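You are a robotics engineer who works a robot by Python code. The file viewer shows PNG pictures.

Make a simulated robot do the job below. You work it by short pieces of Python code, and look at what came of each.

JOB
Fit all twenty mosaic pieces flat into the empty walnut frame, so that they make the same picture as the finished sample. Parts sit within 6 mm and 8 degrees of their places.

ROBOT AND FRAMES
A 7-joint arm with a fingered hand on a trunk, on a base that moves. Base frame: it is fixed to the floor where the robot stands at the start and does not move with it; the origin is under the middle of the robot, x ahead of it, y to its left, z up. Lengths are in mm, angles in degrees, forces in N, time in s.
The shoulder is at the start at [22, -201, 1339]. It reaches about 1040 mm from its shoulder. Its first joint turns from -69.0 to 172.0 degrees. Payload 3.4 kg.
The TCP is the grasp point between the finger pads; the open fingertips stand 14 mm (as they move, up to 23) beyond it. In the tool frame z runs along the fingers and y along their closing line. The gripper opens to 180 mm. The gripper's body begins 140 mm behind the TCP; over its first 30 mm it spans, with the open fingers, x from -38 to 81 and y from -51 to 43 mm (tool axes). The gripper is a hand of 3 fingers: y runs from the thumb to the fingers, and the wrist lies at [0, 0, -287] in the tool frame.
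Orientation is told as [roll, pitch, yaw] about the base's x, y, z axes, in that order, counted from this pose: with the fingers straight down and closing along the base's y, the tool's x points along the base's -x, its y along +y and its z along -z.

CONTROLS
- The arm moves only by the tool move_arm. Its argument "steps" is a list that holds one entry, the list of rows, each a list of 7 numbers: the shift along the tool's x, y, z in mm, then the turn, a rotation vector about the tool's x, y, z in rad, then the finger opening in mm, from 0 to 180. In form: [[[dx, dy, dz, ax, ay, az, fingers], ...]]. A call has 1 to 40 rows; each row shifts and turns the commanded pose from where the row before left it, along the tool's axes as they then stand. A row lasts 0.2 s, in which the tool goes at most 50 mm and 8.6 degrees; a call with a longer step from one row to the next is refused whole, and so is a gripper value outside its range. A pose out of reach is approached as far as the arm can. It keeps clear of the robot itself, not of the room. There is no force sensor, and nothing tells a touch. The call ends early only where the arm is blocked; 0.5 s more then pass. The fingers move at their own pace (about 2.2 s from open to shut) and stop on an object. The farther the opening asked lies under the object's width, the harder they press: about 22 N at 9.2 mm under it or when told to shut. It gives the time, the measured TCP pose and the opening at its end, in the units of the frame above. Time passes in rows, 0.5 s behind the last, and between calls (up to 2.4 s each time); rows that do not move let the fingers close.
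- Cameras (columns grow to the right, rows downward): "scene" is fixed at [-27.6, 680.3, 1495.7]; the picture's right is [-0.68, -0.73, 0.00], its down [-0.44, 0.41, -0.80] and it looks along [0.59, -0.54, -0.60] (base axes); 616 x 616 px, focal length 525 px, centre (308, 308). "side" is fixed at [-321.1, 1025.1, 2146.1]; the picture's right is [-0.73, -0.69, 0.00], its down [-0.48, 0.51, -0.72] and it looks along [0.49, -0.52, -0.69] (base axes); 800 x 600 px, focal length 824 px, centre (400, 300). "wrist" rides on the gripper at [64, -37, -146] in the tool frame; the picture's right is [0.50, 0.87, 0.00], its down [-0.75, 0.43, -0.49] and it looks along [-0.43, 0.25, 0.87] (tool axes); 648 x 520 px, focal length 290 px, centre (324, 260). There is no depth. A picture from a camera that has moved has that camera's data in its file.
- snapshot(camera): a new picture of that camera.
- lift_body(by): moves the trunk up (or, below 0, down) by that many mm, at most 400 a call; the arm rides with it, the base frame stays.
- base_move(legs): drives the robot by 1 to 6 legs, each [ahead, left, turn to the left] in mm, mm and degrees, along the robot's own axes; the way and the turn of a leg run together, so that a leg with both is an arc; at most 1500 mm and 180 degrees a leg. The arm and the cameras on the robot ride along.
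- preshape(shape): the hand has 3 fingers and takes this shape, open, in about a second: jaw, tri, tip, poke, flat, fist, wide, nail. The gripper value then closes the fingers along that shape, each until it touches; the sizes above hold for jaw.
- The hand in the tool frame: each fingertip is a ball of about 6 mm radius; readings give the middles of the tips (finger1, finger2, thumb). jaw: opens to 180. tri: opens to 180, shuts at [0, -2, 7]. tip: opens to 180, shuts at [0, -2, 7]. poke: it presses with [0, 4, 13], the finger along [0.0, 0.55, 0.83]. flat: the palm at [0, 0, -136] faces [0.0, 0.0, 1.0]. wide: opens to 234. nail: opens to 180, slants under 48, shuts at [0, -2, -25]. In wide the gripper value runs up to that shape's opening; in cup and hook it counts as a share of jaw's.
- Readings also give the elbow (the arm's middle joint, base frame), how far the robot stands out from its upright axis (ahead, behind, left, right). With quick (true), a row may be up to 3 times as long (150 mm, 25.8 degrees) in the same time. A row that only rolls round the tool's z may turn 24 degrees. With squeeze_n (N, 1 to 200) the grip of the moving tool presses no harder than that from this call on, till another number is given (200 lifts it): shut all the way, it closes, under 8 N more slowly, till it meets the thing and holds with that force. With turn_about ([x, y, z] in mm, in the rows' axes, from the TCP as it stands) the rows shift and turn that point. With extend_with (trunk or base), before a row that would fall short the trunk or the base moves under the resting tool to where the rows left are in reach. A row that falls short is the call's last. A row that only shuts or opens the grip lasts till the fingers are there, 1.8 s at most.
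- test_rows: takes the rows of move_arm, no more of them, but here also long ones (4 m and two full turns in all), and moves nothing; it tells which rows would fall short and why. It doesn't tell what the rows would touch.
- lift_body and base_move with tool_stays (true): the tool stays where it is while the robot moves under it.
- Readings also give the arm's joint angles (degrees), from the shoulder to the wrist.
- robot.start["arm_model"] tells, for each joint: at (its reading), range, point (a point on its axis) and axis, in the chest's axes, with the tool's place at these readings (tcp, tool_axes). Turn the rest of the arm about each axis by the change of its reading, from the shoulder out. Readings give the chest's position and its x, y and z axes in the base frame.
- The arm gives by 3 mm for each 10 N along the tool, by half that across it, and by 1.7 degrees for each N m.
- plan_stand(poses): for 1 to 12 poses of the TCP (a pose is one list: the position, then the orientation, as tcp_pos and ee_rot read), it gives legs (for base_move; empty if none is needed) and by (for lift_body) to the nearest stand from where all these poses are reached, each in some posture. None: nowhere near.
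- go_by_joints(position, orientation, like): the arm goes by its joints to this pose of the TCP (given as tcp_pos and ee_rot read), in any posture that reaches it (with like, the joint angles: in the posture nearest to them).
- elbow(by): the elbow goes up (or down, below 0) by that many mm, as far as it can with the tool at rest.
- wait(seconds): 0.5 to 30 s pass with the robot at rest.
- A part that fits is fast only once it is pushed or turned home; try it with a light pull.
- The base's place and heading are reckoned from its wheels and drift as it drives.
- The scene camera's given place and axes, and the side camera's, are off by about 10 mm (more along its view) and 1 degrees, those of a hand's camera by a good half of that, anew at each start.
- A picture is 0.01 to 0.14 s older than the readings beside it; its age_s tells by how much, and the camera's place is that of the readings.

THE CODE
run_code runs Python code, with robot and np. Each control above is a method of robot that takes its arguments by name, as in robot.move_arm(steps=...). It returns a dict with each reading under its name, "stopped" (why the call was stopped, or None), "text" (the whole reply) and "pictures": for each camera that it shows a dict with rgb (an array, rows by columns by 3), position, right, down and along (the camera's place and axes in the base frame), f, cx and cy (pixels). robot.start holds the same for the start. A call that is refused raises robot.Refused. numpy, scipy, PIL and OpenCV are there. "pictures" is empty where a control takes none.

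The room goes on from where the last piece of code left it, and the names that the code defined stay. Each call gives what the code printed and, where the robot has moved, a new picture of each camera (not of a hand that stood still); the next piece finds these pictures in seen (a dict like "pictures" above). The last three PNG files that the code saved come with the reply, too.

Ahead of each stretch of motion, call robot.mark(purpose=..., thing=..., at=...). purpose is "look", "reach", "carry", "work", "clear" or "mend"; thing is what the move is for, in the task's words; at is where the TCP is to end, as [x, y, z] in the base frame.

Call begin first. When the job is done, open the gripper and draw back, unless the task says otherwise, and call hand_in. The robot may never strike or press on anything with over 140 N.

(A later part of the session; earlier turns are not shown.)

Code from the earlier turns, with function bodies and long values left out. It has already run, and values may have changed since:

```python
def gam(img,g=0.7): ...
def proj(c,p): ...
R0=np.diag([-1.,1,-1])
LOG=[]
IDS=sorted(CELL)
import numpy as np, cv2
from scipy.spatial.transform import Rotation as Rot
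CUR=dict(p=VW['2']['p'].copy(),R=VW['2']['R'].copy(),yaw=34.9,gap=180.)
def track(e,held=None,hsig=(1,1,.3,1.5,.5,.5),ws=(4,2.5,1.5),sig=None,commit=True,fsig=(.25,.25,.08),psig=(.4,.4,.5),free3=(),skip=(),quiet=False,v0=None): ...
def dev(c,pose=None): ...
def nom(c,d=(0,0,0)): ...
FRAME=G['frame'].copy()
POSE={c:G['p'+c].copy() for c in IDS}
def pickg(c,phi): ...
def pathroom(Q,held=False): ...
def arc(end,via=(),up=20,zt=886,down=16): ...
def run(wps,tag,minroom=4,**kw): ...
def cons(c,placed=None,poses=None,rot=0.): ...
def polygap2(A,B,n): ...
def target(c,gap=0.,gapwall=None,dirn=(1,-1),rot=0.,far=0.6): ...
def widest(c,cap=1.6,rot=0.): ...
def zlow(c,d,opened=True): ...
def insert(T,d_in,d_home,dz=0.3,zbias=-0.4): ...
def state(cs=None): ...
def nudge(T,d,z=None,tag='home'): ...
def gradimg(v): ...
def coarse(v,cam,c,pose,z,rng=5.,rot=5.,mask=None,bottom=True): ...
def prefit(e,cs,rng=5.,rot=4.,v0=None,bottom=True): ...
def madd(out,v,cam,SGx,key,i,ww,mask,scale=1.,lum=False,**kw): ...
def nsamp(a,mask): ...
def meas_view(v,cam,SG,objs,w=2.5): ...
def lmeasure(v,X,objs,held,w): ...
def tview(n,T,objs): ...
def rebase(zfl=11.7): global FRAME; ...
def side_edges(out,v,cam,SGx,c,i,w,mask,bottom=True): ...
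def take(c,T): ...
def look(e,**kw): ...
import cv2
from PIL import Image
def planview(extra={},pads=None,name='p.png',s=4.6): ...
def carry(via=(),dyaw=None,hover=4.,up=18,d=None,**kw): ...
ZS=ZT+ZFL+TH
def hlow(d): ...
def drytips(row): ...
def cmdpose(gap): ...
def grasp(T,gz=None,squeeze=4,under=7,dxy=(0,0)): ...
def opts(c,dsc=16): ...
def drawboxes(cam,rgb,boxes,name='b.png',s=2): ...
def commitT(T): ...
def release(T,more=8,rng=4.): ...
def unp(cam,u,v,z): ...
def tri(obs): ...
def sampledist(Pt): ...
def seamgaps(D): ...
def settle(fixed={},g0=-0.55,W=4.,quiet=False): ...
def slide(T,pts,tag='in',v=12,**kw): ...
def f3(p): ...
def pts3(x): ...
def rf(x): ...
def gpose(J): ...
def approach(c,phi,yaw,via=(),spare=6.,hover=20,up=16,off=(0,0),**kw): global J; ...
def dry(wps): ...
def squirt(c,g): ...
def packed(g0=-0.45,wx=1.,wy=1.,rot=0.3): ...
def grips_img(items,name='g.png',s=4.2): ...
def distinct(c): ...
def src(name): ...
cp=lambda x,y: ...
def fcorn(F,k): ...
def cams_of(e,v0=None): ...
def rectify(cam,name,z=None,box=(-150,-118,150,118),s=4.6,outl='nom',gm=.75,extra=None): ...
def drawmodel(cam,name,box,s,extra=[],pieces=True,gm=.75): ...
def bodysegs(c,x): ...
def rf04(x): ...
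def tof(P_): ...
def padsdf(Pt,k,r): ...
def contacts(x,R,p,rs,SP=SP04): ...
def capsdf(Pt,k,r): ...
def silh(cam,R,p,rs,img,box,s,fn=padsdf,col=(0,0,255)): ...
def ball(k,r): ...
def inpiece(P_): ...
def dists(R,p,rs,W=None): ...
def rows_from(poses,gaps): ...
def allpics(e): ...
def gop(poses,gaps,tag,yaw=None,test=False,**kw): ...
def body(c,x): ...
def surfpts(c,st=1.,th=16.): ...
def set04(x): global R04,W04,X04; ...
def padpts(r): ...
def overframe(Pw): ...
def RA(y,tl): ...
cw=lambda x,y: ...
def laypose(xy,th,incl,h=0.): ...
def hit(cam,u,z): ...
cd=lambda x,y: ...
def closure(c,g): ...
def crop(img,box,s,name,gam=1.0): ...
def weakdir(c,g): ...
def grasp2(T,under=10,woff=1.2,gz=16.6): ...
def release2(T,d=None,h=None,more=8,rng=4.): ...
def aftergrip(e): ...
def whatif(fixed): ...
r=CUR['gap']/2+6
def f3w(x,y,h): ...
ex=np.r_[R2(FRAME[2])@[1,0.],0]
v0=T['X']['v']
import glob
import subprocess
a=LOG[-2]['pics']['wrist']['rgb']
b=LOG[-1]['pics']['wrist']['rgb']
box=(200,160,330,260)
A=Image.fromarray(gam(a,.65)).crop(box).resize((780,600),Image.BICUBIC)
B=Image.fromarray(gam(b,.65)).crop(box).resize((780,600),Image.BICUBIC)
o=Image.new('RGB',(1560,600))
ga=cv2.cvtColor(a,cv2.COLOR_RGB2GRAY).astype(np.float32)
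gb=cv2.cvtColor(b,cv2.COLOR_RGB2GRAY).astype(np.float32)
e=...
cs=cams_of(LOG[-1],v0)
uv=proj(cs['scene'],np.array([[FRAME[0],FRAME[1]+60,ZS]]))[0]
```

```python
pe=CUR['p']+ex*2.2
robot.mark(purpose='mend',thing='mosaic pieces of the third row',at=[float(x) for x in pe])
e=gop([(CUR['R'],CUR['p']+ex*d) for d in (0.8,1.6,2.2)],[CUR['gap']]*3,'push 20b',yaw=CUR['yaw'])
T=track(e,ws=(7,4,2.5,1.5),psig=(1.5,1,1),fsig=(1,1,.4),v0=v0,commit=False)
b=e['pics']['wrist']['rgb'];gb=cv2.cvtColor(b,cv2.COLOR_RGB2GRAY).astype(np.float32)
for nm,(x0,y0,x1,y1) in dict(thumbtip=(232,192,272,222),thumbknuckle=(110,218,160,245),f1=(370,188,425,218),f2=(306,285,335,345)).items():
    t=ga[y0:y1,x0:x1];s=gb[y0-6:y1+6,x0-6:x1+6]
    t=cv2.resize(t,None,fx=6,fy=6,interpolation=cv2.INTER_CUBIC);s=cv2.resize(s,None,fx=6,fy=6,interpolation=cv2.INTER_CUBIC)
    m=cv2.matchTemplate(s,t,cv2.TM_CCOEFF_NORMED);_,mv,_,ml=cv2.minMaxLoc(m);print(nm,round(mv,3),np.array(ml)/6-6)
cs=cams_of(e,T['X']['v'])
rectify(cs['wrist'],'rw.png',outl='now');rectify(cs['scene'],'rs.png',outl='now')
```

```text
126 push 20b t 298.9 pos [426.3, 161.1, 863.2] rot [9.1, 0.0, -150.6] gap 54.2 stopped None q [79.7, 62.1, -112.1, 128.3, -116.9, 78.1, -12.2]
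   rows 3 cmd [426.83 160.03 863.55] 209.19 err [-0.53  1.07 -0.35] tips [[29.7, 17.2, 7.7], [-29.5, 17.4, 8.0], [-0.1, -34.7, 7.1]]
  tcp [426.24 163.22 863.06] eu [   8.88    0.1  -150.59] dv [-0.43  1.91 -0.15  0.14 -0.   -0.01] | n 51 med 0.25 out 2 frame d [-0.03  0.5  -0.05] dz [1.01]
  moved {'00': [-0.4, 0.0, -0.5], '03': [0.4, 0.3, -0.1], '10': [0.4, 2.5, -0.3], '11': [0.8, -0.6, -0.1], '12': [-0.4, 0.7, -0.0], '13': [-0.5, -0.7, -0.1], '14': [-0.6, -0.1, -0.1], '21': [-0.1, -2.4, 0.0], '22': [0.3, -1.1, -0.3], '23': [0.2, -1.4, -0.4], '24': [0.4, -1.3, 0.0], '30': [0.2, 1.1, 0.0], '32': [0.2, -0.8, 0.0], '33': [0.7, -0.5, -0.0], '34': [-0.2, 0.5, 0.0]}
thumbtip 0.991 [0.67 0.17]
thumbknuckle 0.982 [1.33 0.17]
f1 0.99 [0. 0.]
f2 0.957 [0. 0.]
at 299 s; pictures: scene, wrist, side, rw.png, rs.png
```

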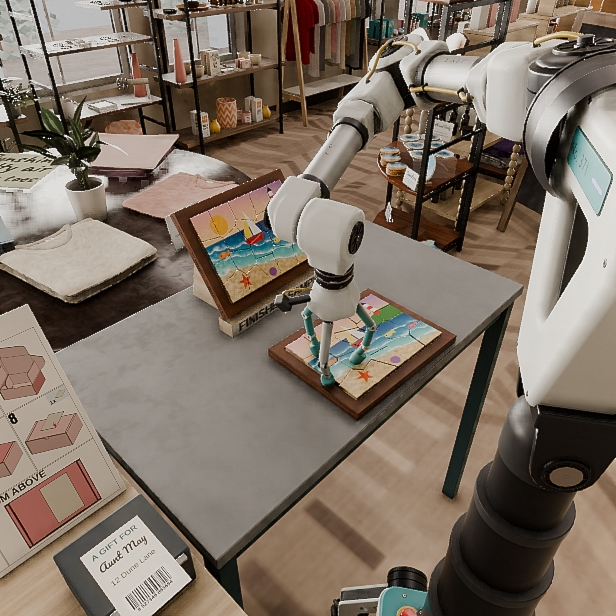

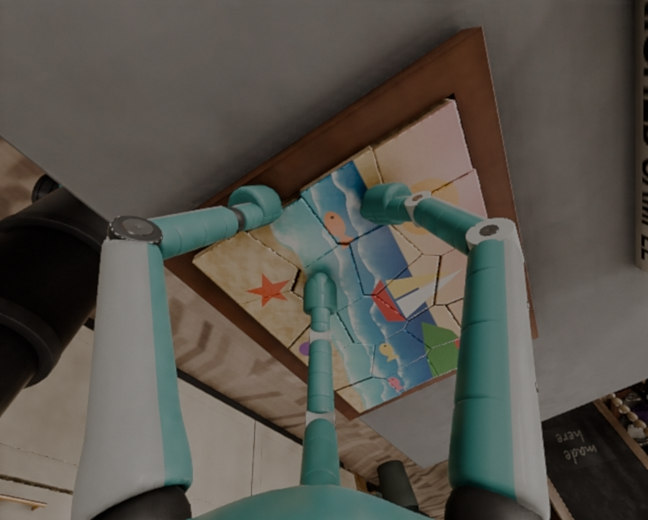

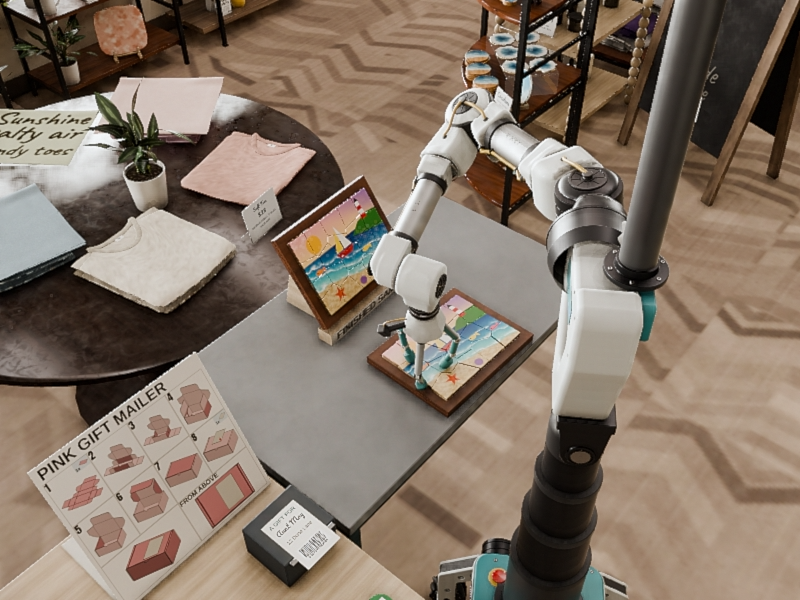

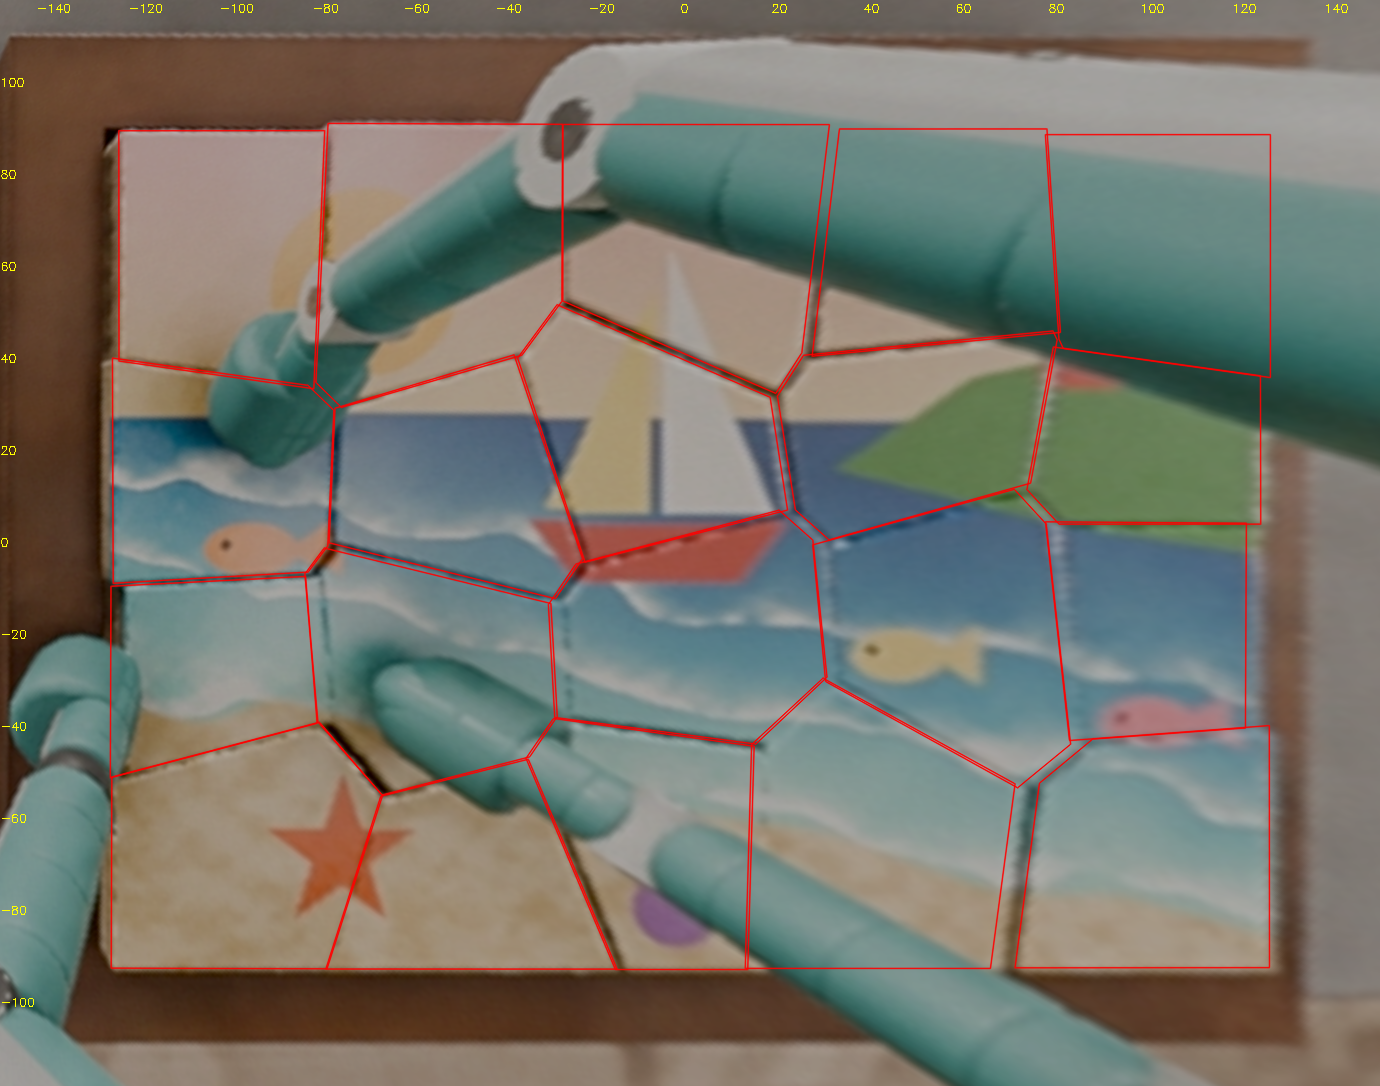

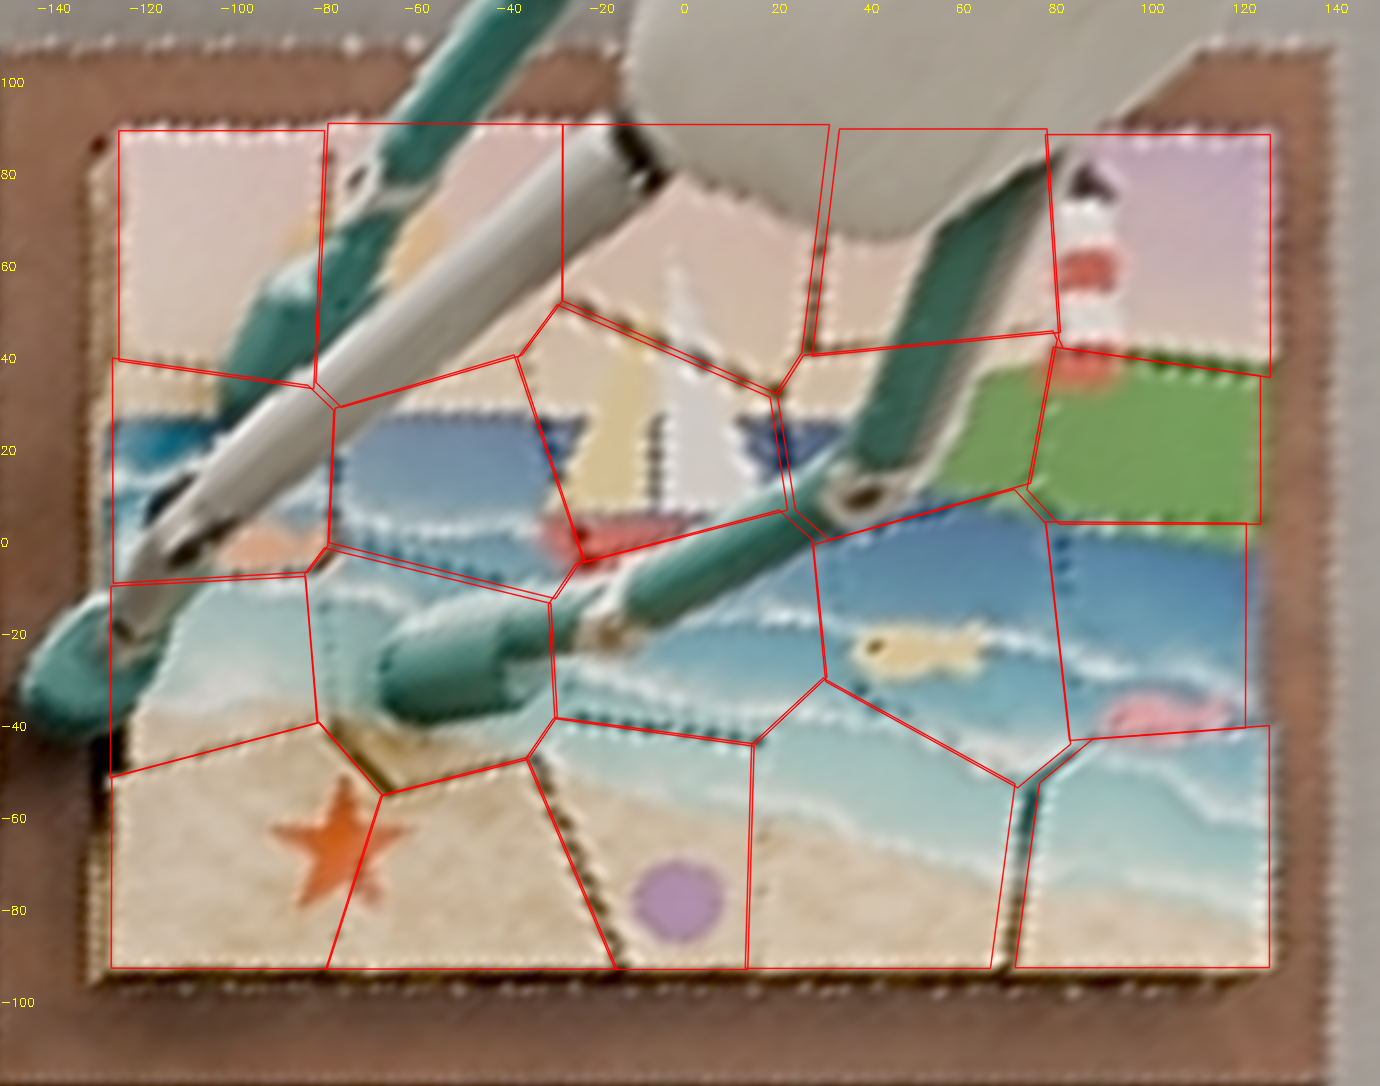

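```python
from scipy.spatial.transform import Slerp
p0=CUR['p'].copy();Ra=CUR['R'].copy();Rb=Rot.from_euler('z',CUR['yaw'],degrees=True).as_matrix()@R0
print(np.degrees(Rot.from_matrix(Ra.T@Rb).magnitude()))
sl=Slerp([0,1],Rot.from_matrix([Ra,Rb]))
pe=np.array([445.,92.,1005.])
p1=p0-ex*2.5+[0,0,2.5];p2=p0-ex*4+[0,0,13];p3=p0-ex*2+[0,0,34]
poses=[(Ra,p1),(Ra,p2),(Ra,p3)];gaps=[CUR['gap'],CUR['gap'],75]
for s,sx,g in ((.25,.12,105),(.52,.38,135),(.76,.68,165),(.93,.91,180),(1,1,180)):
    poses.append((sl(s).as_matrix(),np.r_[p3[:2]+(pe-p3)[:2]*sx,p3[2]+(pe-p3)[2]*s]));gaps.append(g)
robot.mark(purpose='clear',thing='finished mosaic in the walnut frame',at=[float(x) for x in pe])
e=gop(poses,gaps,'clear',yaw=CUR['yaw'])
if e:
    for c,d in {'20':3,'21':3,'22':2.7,'23':2.7,'24':2.7,'32':1.2,'33':1.2}.items(): POSE[c]=nom(c,dev(c)+[d,0,0])
    T=track(e,ws=(4,2.5,1.5),psig=(1,1,1),fsig=(1,1,.4),v0=v0,commit=True)
    for c in IDS: d=dev(c);print(c,d,'%.1f'%np.hypot(*d[:2]))
    cs=cams_of(e,T['X']['v'])
    rectify(cs['wrist'],'rw.png',outl='nom');rectify(cs['scene'],'rs.png',outl=None);rectify(cs['wrist'],'rw0.png',outl=None)
```

```text
8.999999999999998
127 clear t 301.1 pos [446.6, 91.7, 1003.9] rot [0.0, -0.1, -150.6] gap 157.8 stopped None q [92.5, 93.0, -100.7, 137.0, -96.5, 84.5, -40.2]
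   rows 8 cmd [ 445.   92. 1005.] 209.19 err [ 1.6 -0.3 -1.1] tips [[73.0, 42.1, 8.2], [-73.4, 42.0, 6.8], [0.2, -84.9, 7.0]]
  tcp [ 445.62   92.45 1005.56] eu [  -0.06   -0.03 -150.64] dv [-0.08  0.27  0.05  0.06 -0.02  0.02] | n 55 med 0.19 out 0 frame d [-0.41  0.08 -0.02] dz [0.26]
  moved {'11': [0.7, 0.1, 0.0], '20': [0.5, 0.2, 0.1], '22': [0.4, -0.1, 0.0], '30': [-0.4, 0.3, 0.0], '32': [-0.4, -0.6, -0.2], '33': [-0.4, -0.3, 0.0], '34': [-0.6, -0.4, 0.0]}
00 [ 0.78 -1.78 -0.12] 1.9
01 [ 0.79 -0.17 -0.31] 0.8
02 [ 0.33 -0.31 -0.24] 0.5
03 [ 2.04 -1.14 -0.11] 2.3
04 [ 1.48 -2.51 -0.19] 2.9
10 [-0.85 -0.5   0.12] 1.0
11 [-0.88  0.83  0.26] 1.2
12 [-0.88 -0.77  0.11] 1.2
13 [ 0.46 -0.68  0.18] 0.8
14 [-0.82 -1.95  0.24] 2.1
20 [ 1.82 -0.4  -0.12] 1.9
21 [ 1.47 -0.11  0.23] 1.5
22 [ 0.17 -0.09  0.39] 0.2
23 [-0.51 -1.25 -0.33] 1.4
24 [-1.62 -0.9   0.09] 1.9
30 [-1.09 -0.48 -0.14] 1.2
31 [-1.8  -0.55  0.03] 1.9
32 [-0.87 -0.74 -0.24] 1.1
33 [-2.25 -0.44  0.03] 2.3
34 [ 1.37 -0.51  0.11] 1.5
at 301 s; pictures: scene, wrist, side, rw.png, rs.png, rw0.png
```

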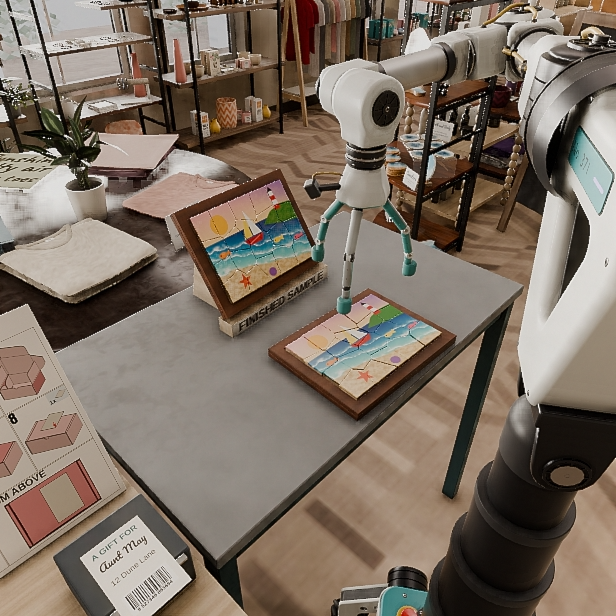

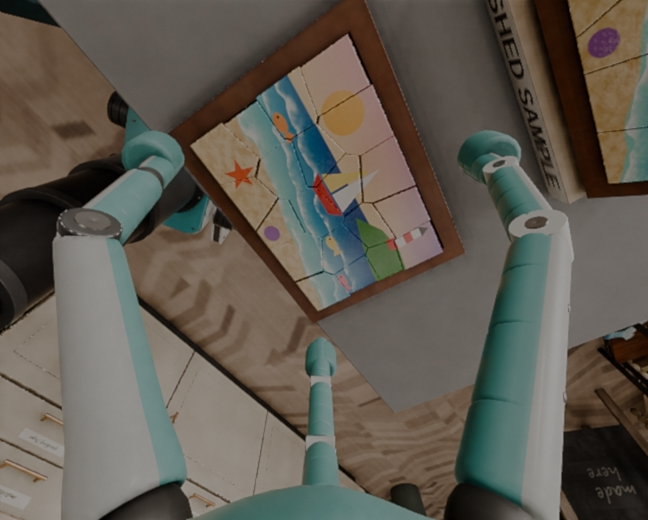

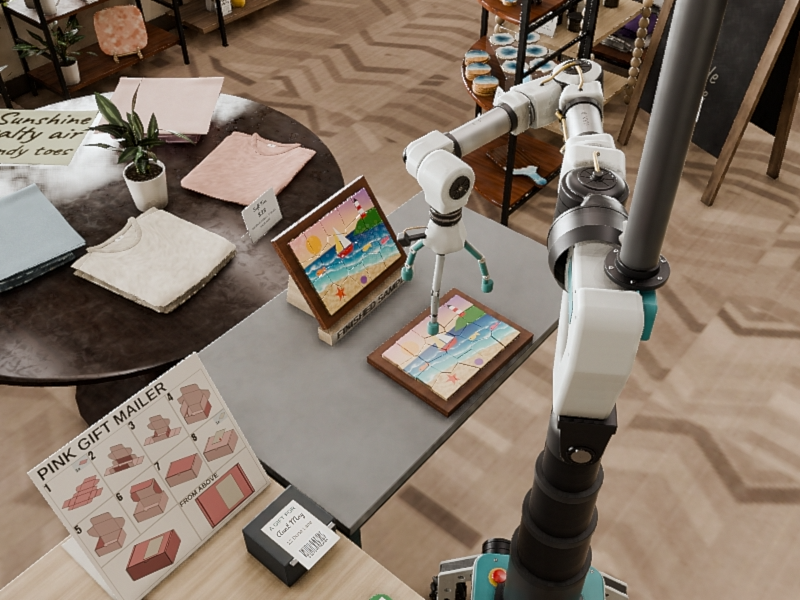

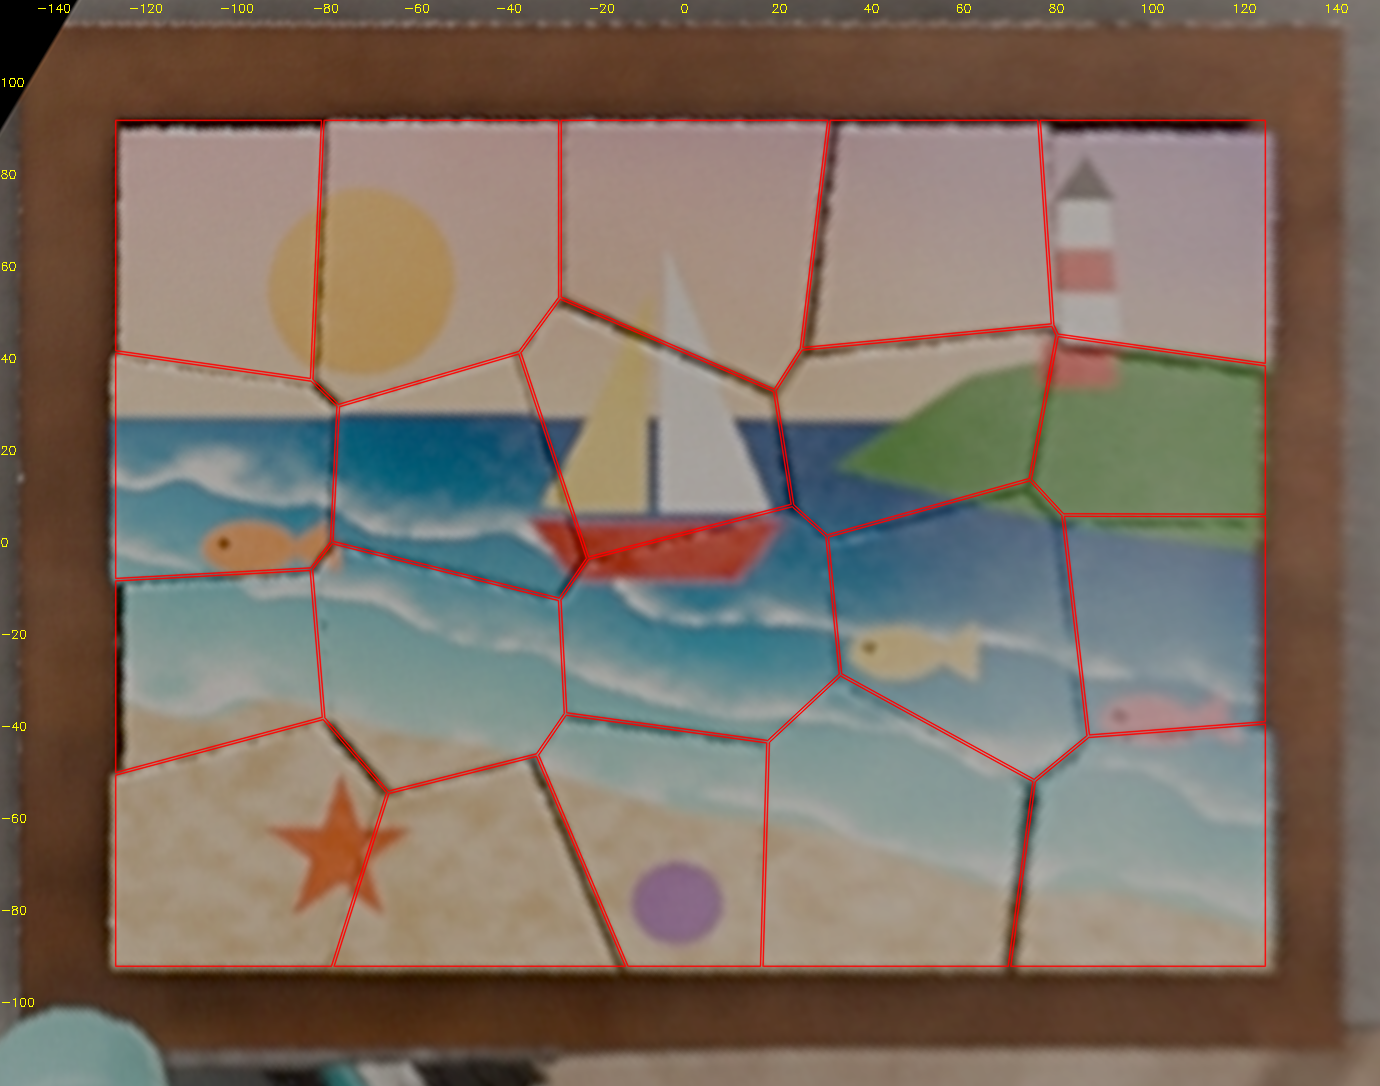

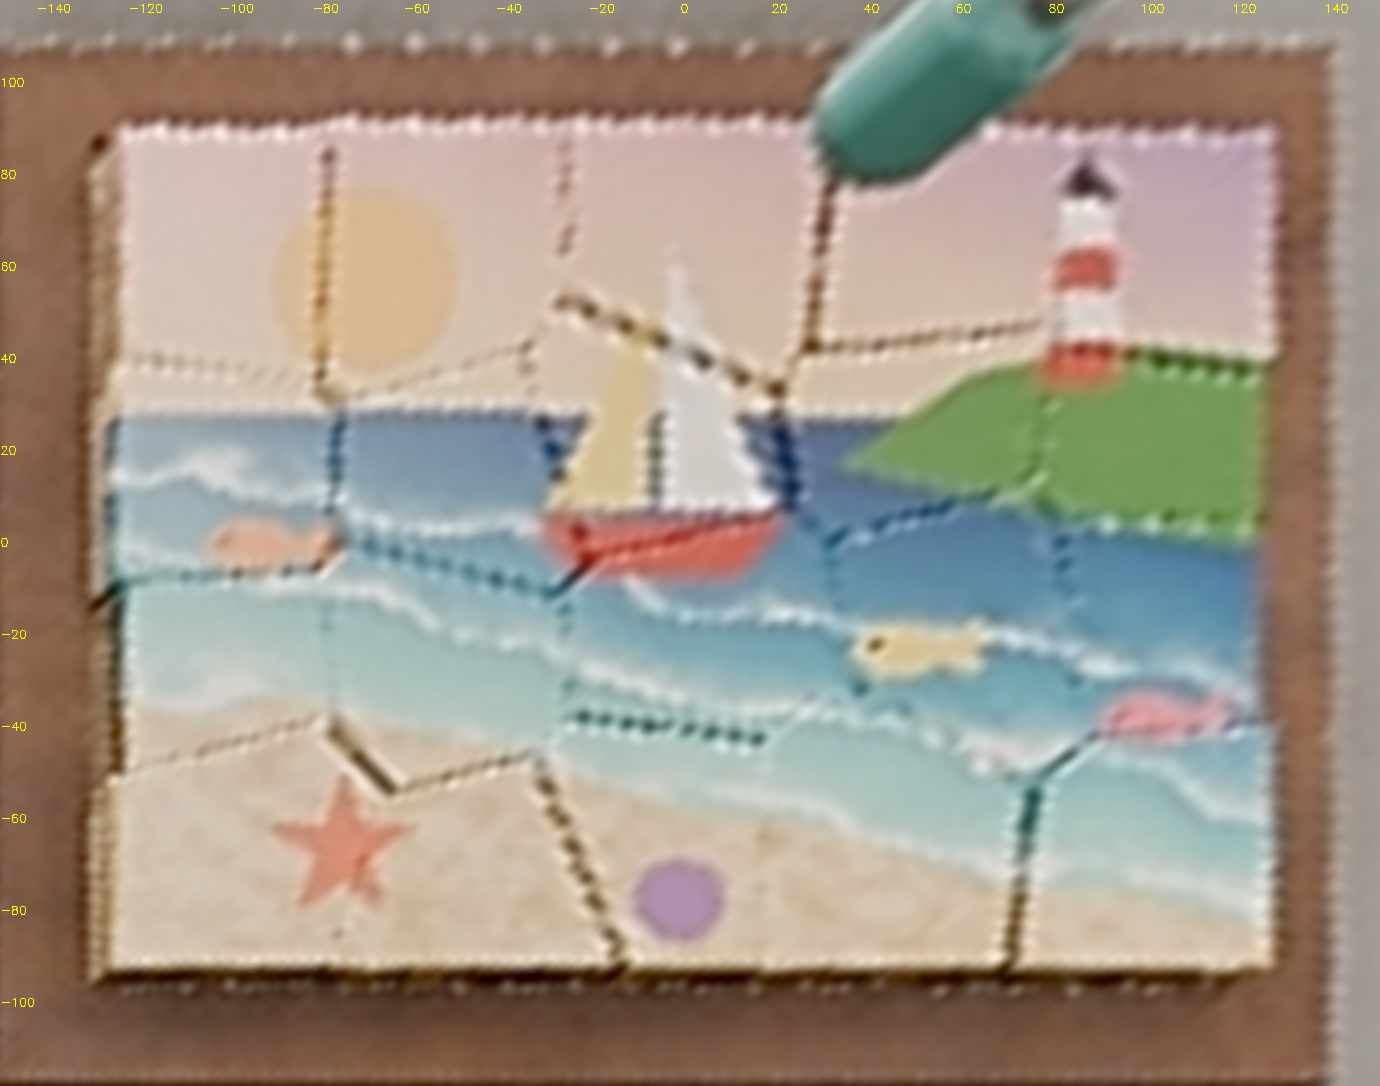

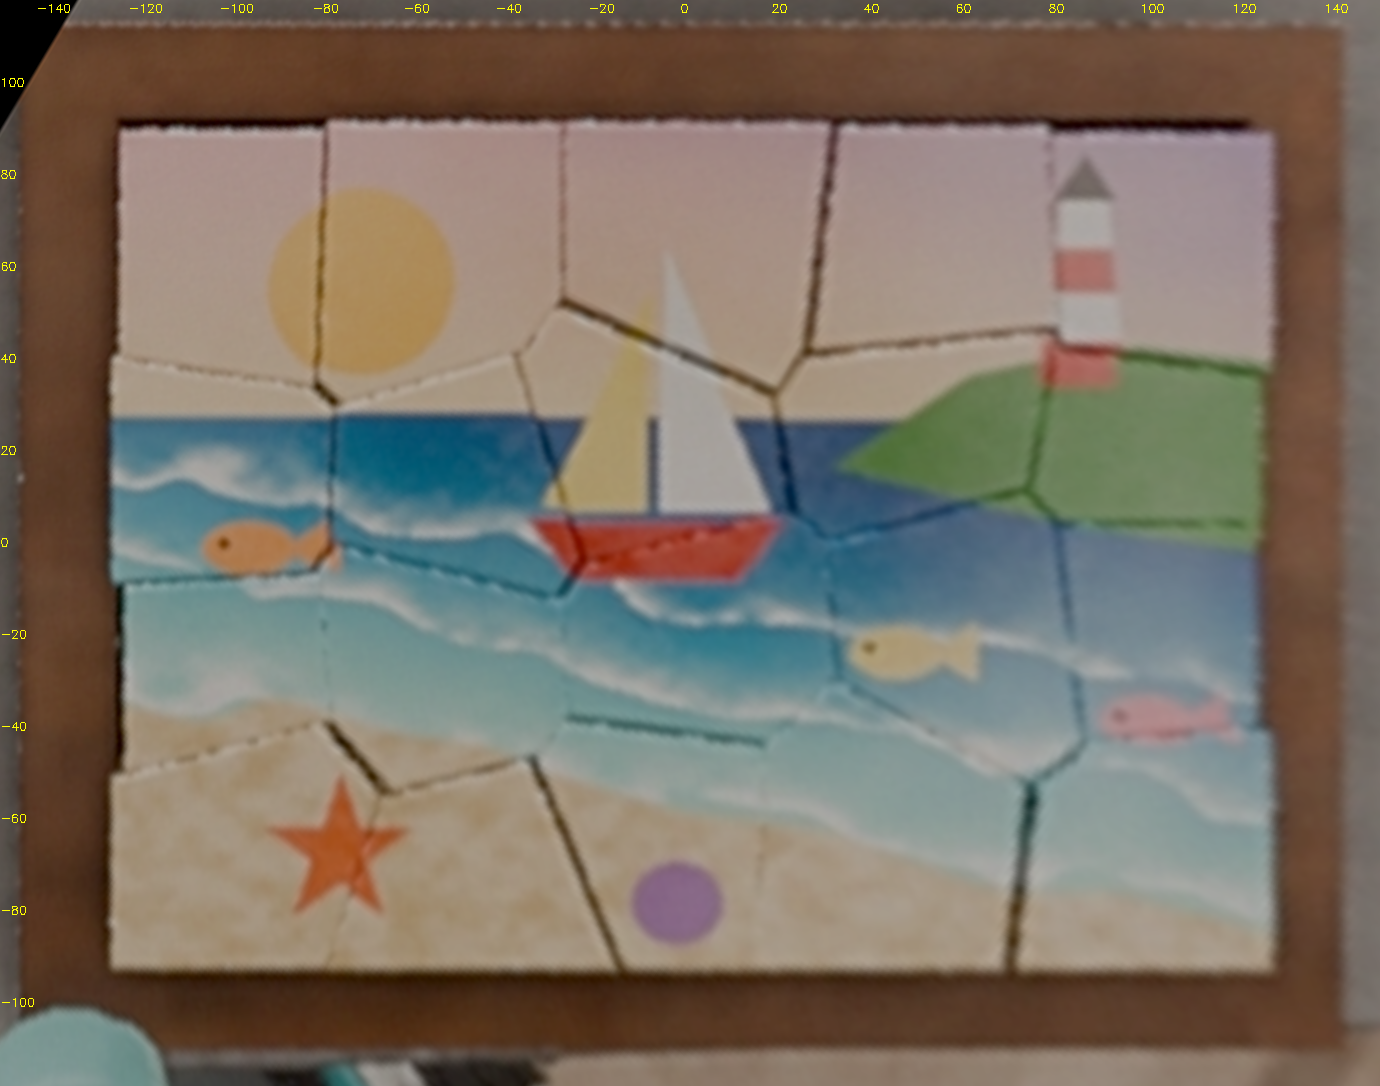

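```python
s1=robot.snapshot(camera='scene');s2=robot.snapshot(camera='side')
a=s1['pictures']['scene']['rgb'];b=s2['pictures']['side']['rgb']
Image.fromarray(a).crop((160,155,470,430)).resize((1240,1100),Image.LANCZOS).save('cmp.png')
a0=robot.start['pictures']['scene']['rgb'];b0=robot.start['pictures']['side']['rgb']
Image.fromarray(np.hstack([a0,a])).save('d1.png');Image.fromarray(np.hstack([b0,b])).save('d2.png')
print(s1.get('finger_gap'),s1.get('tcp_pos'))
```

```text
None None
at 301 s; pictures: cmp.png, d1.png, d2.png
```

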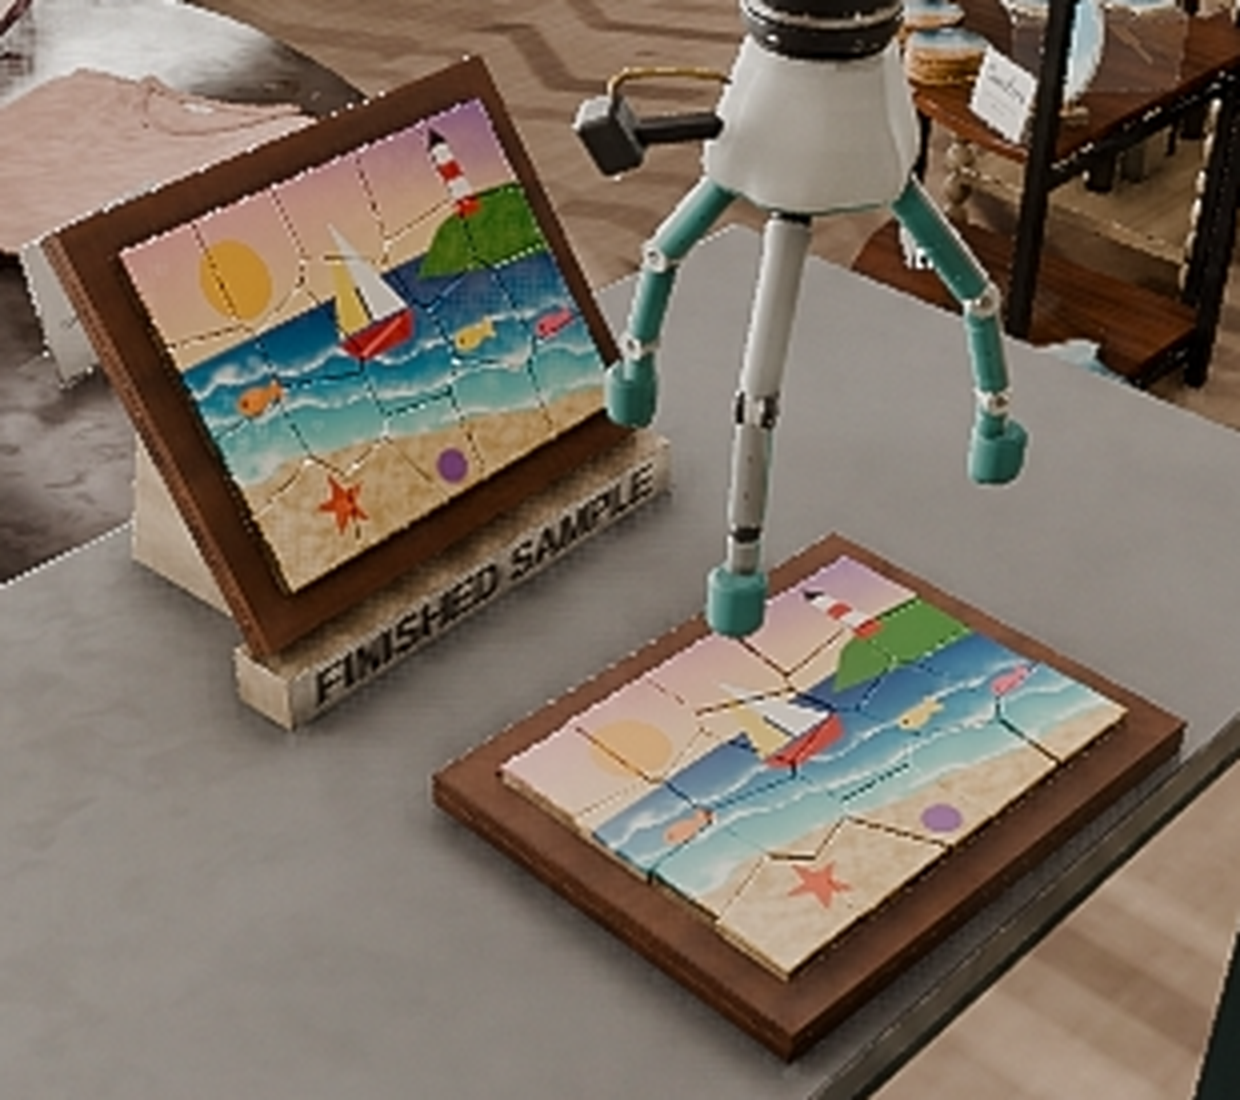

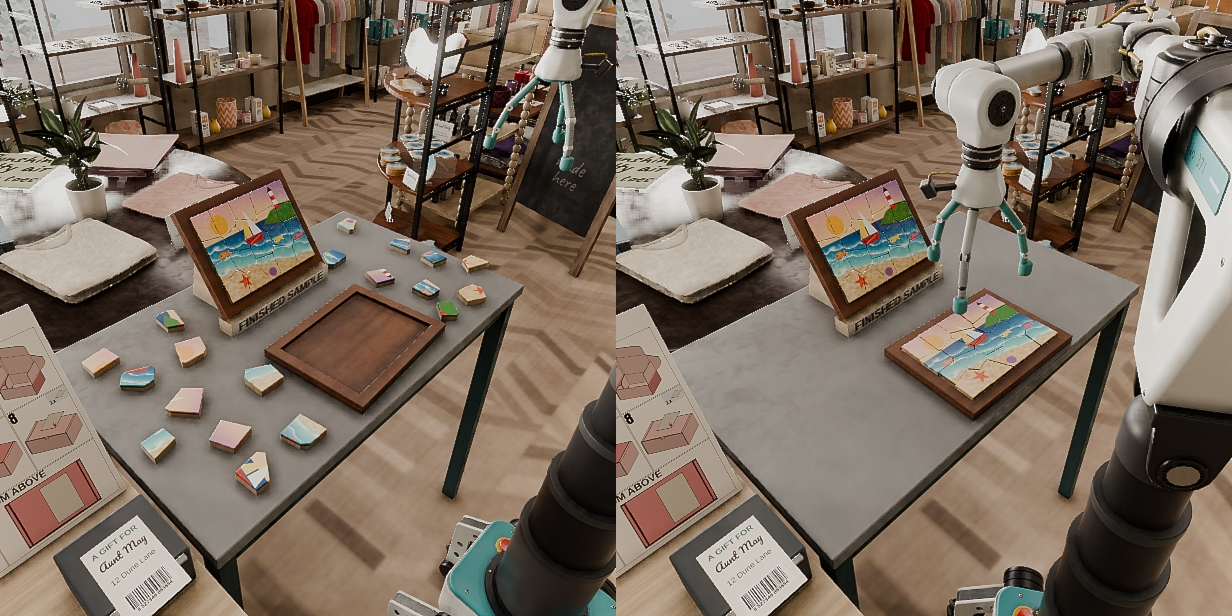

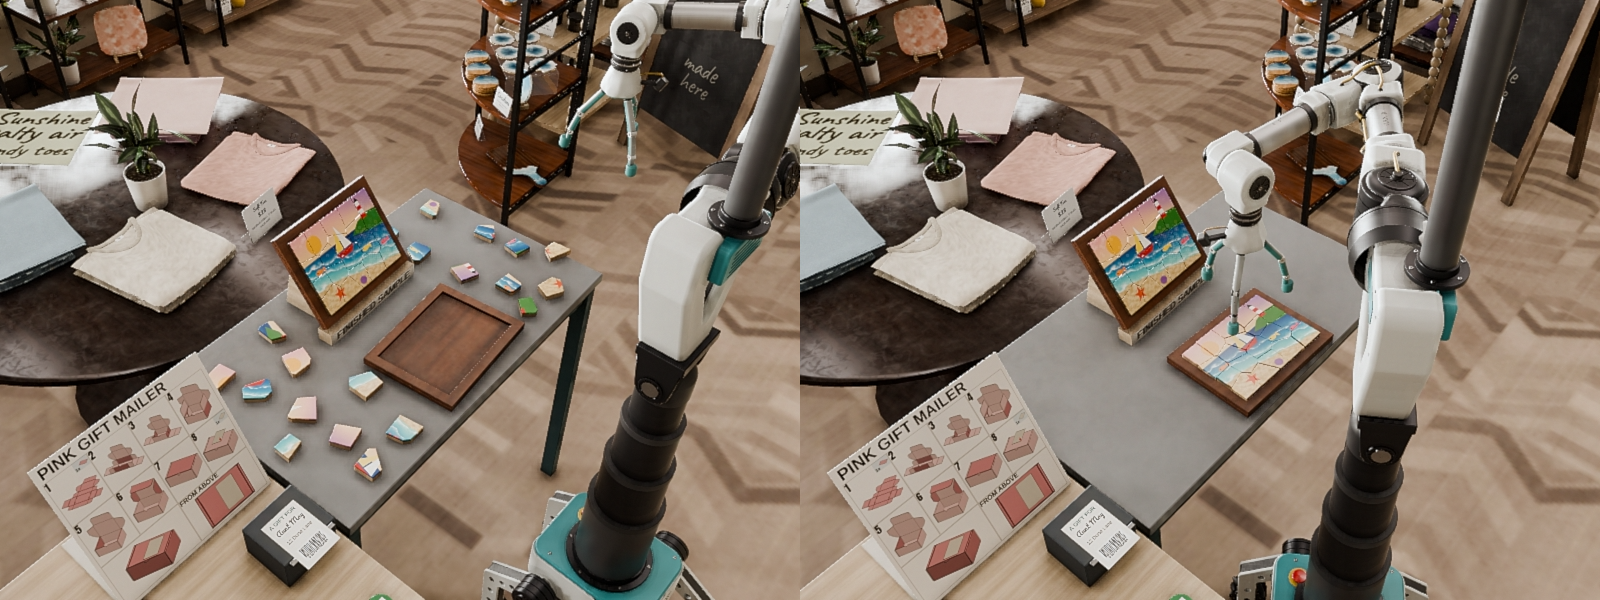

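Request:
hand_in()

```text
Handed in.
```

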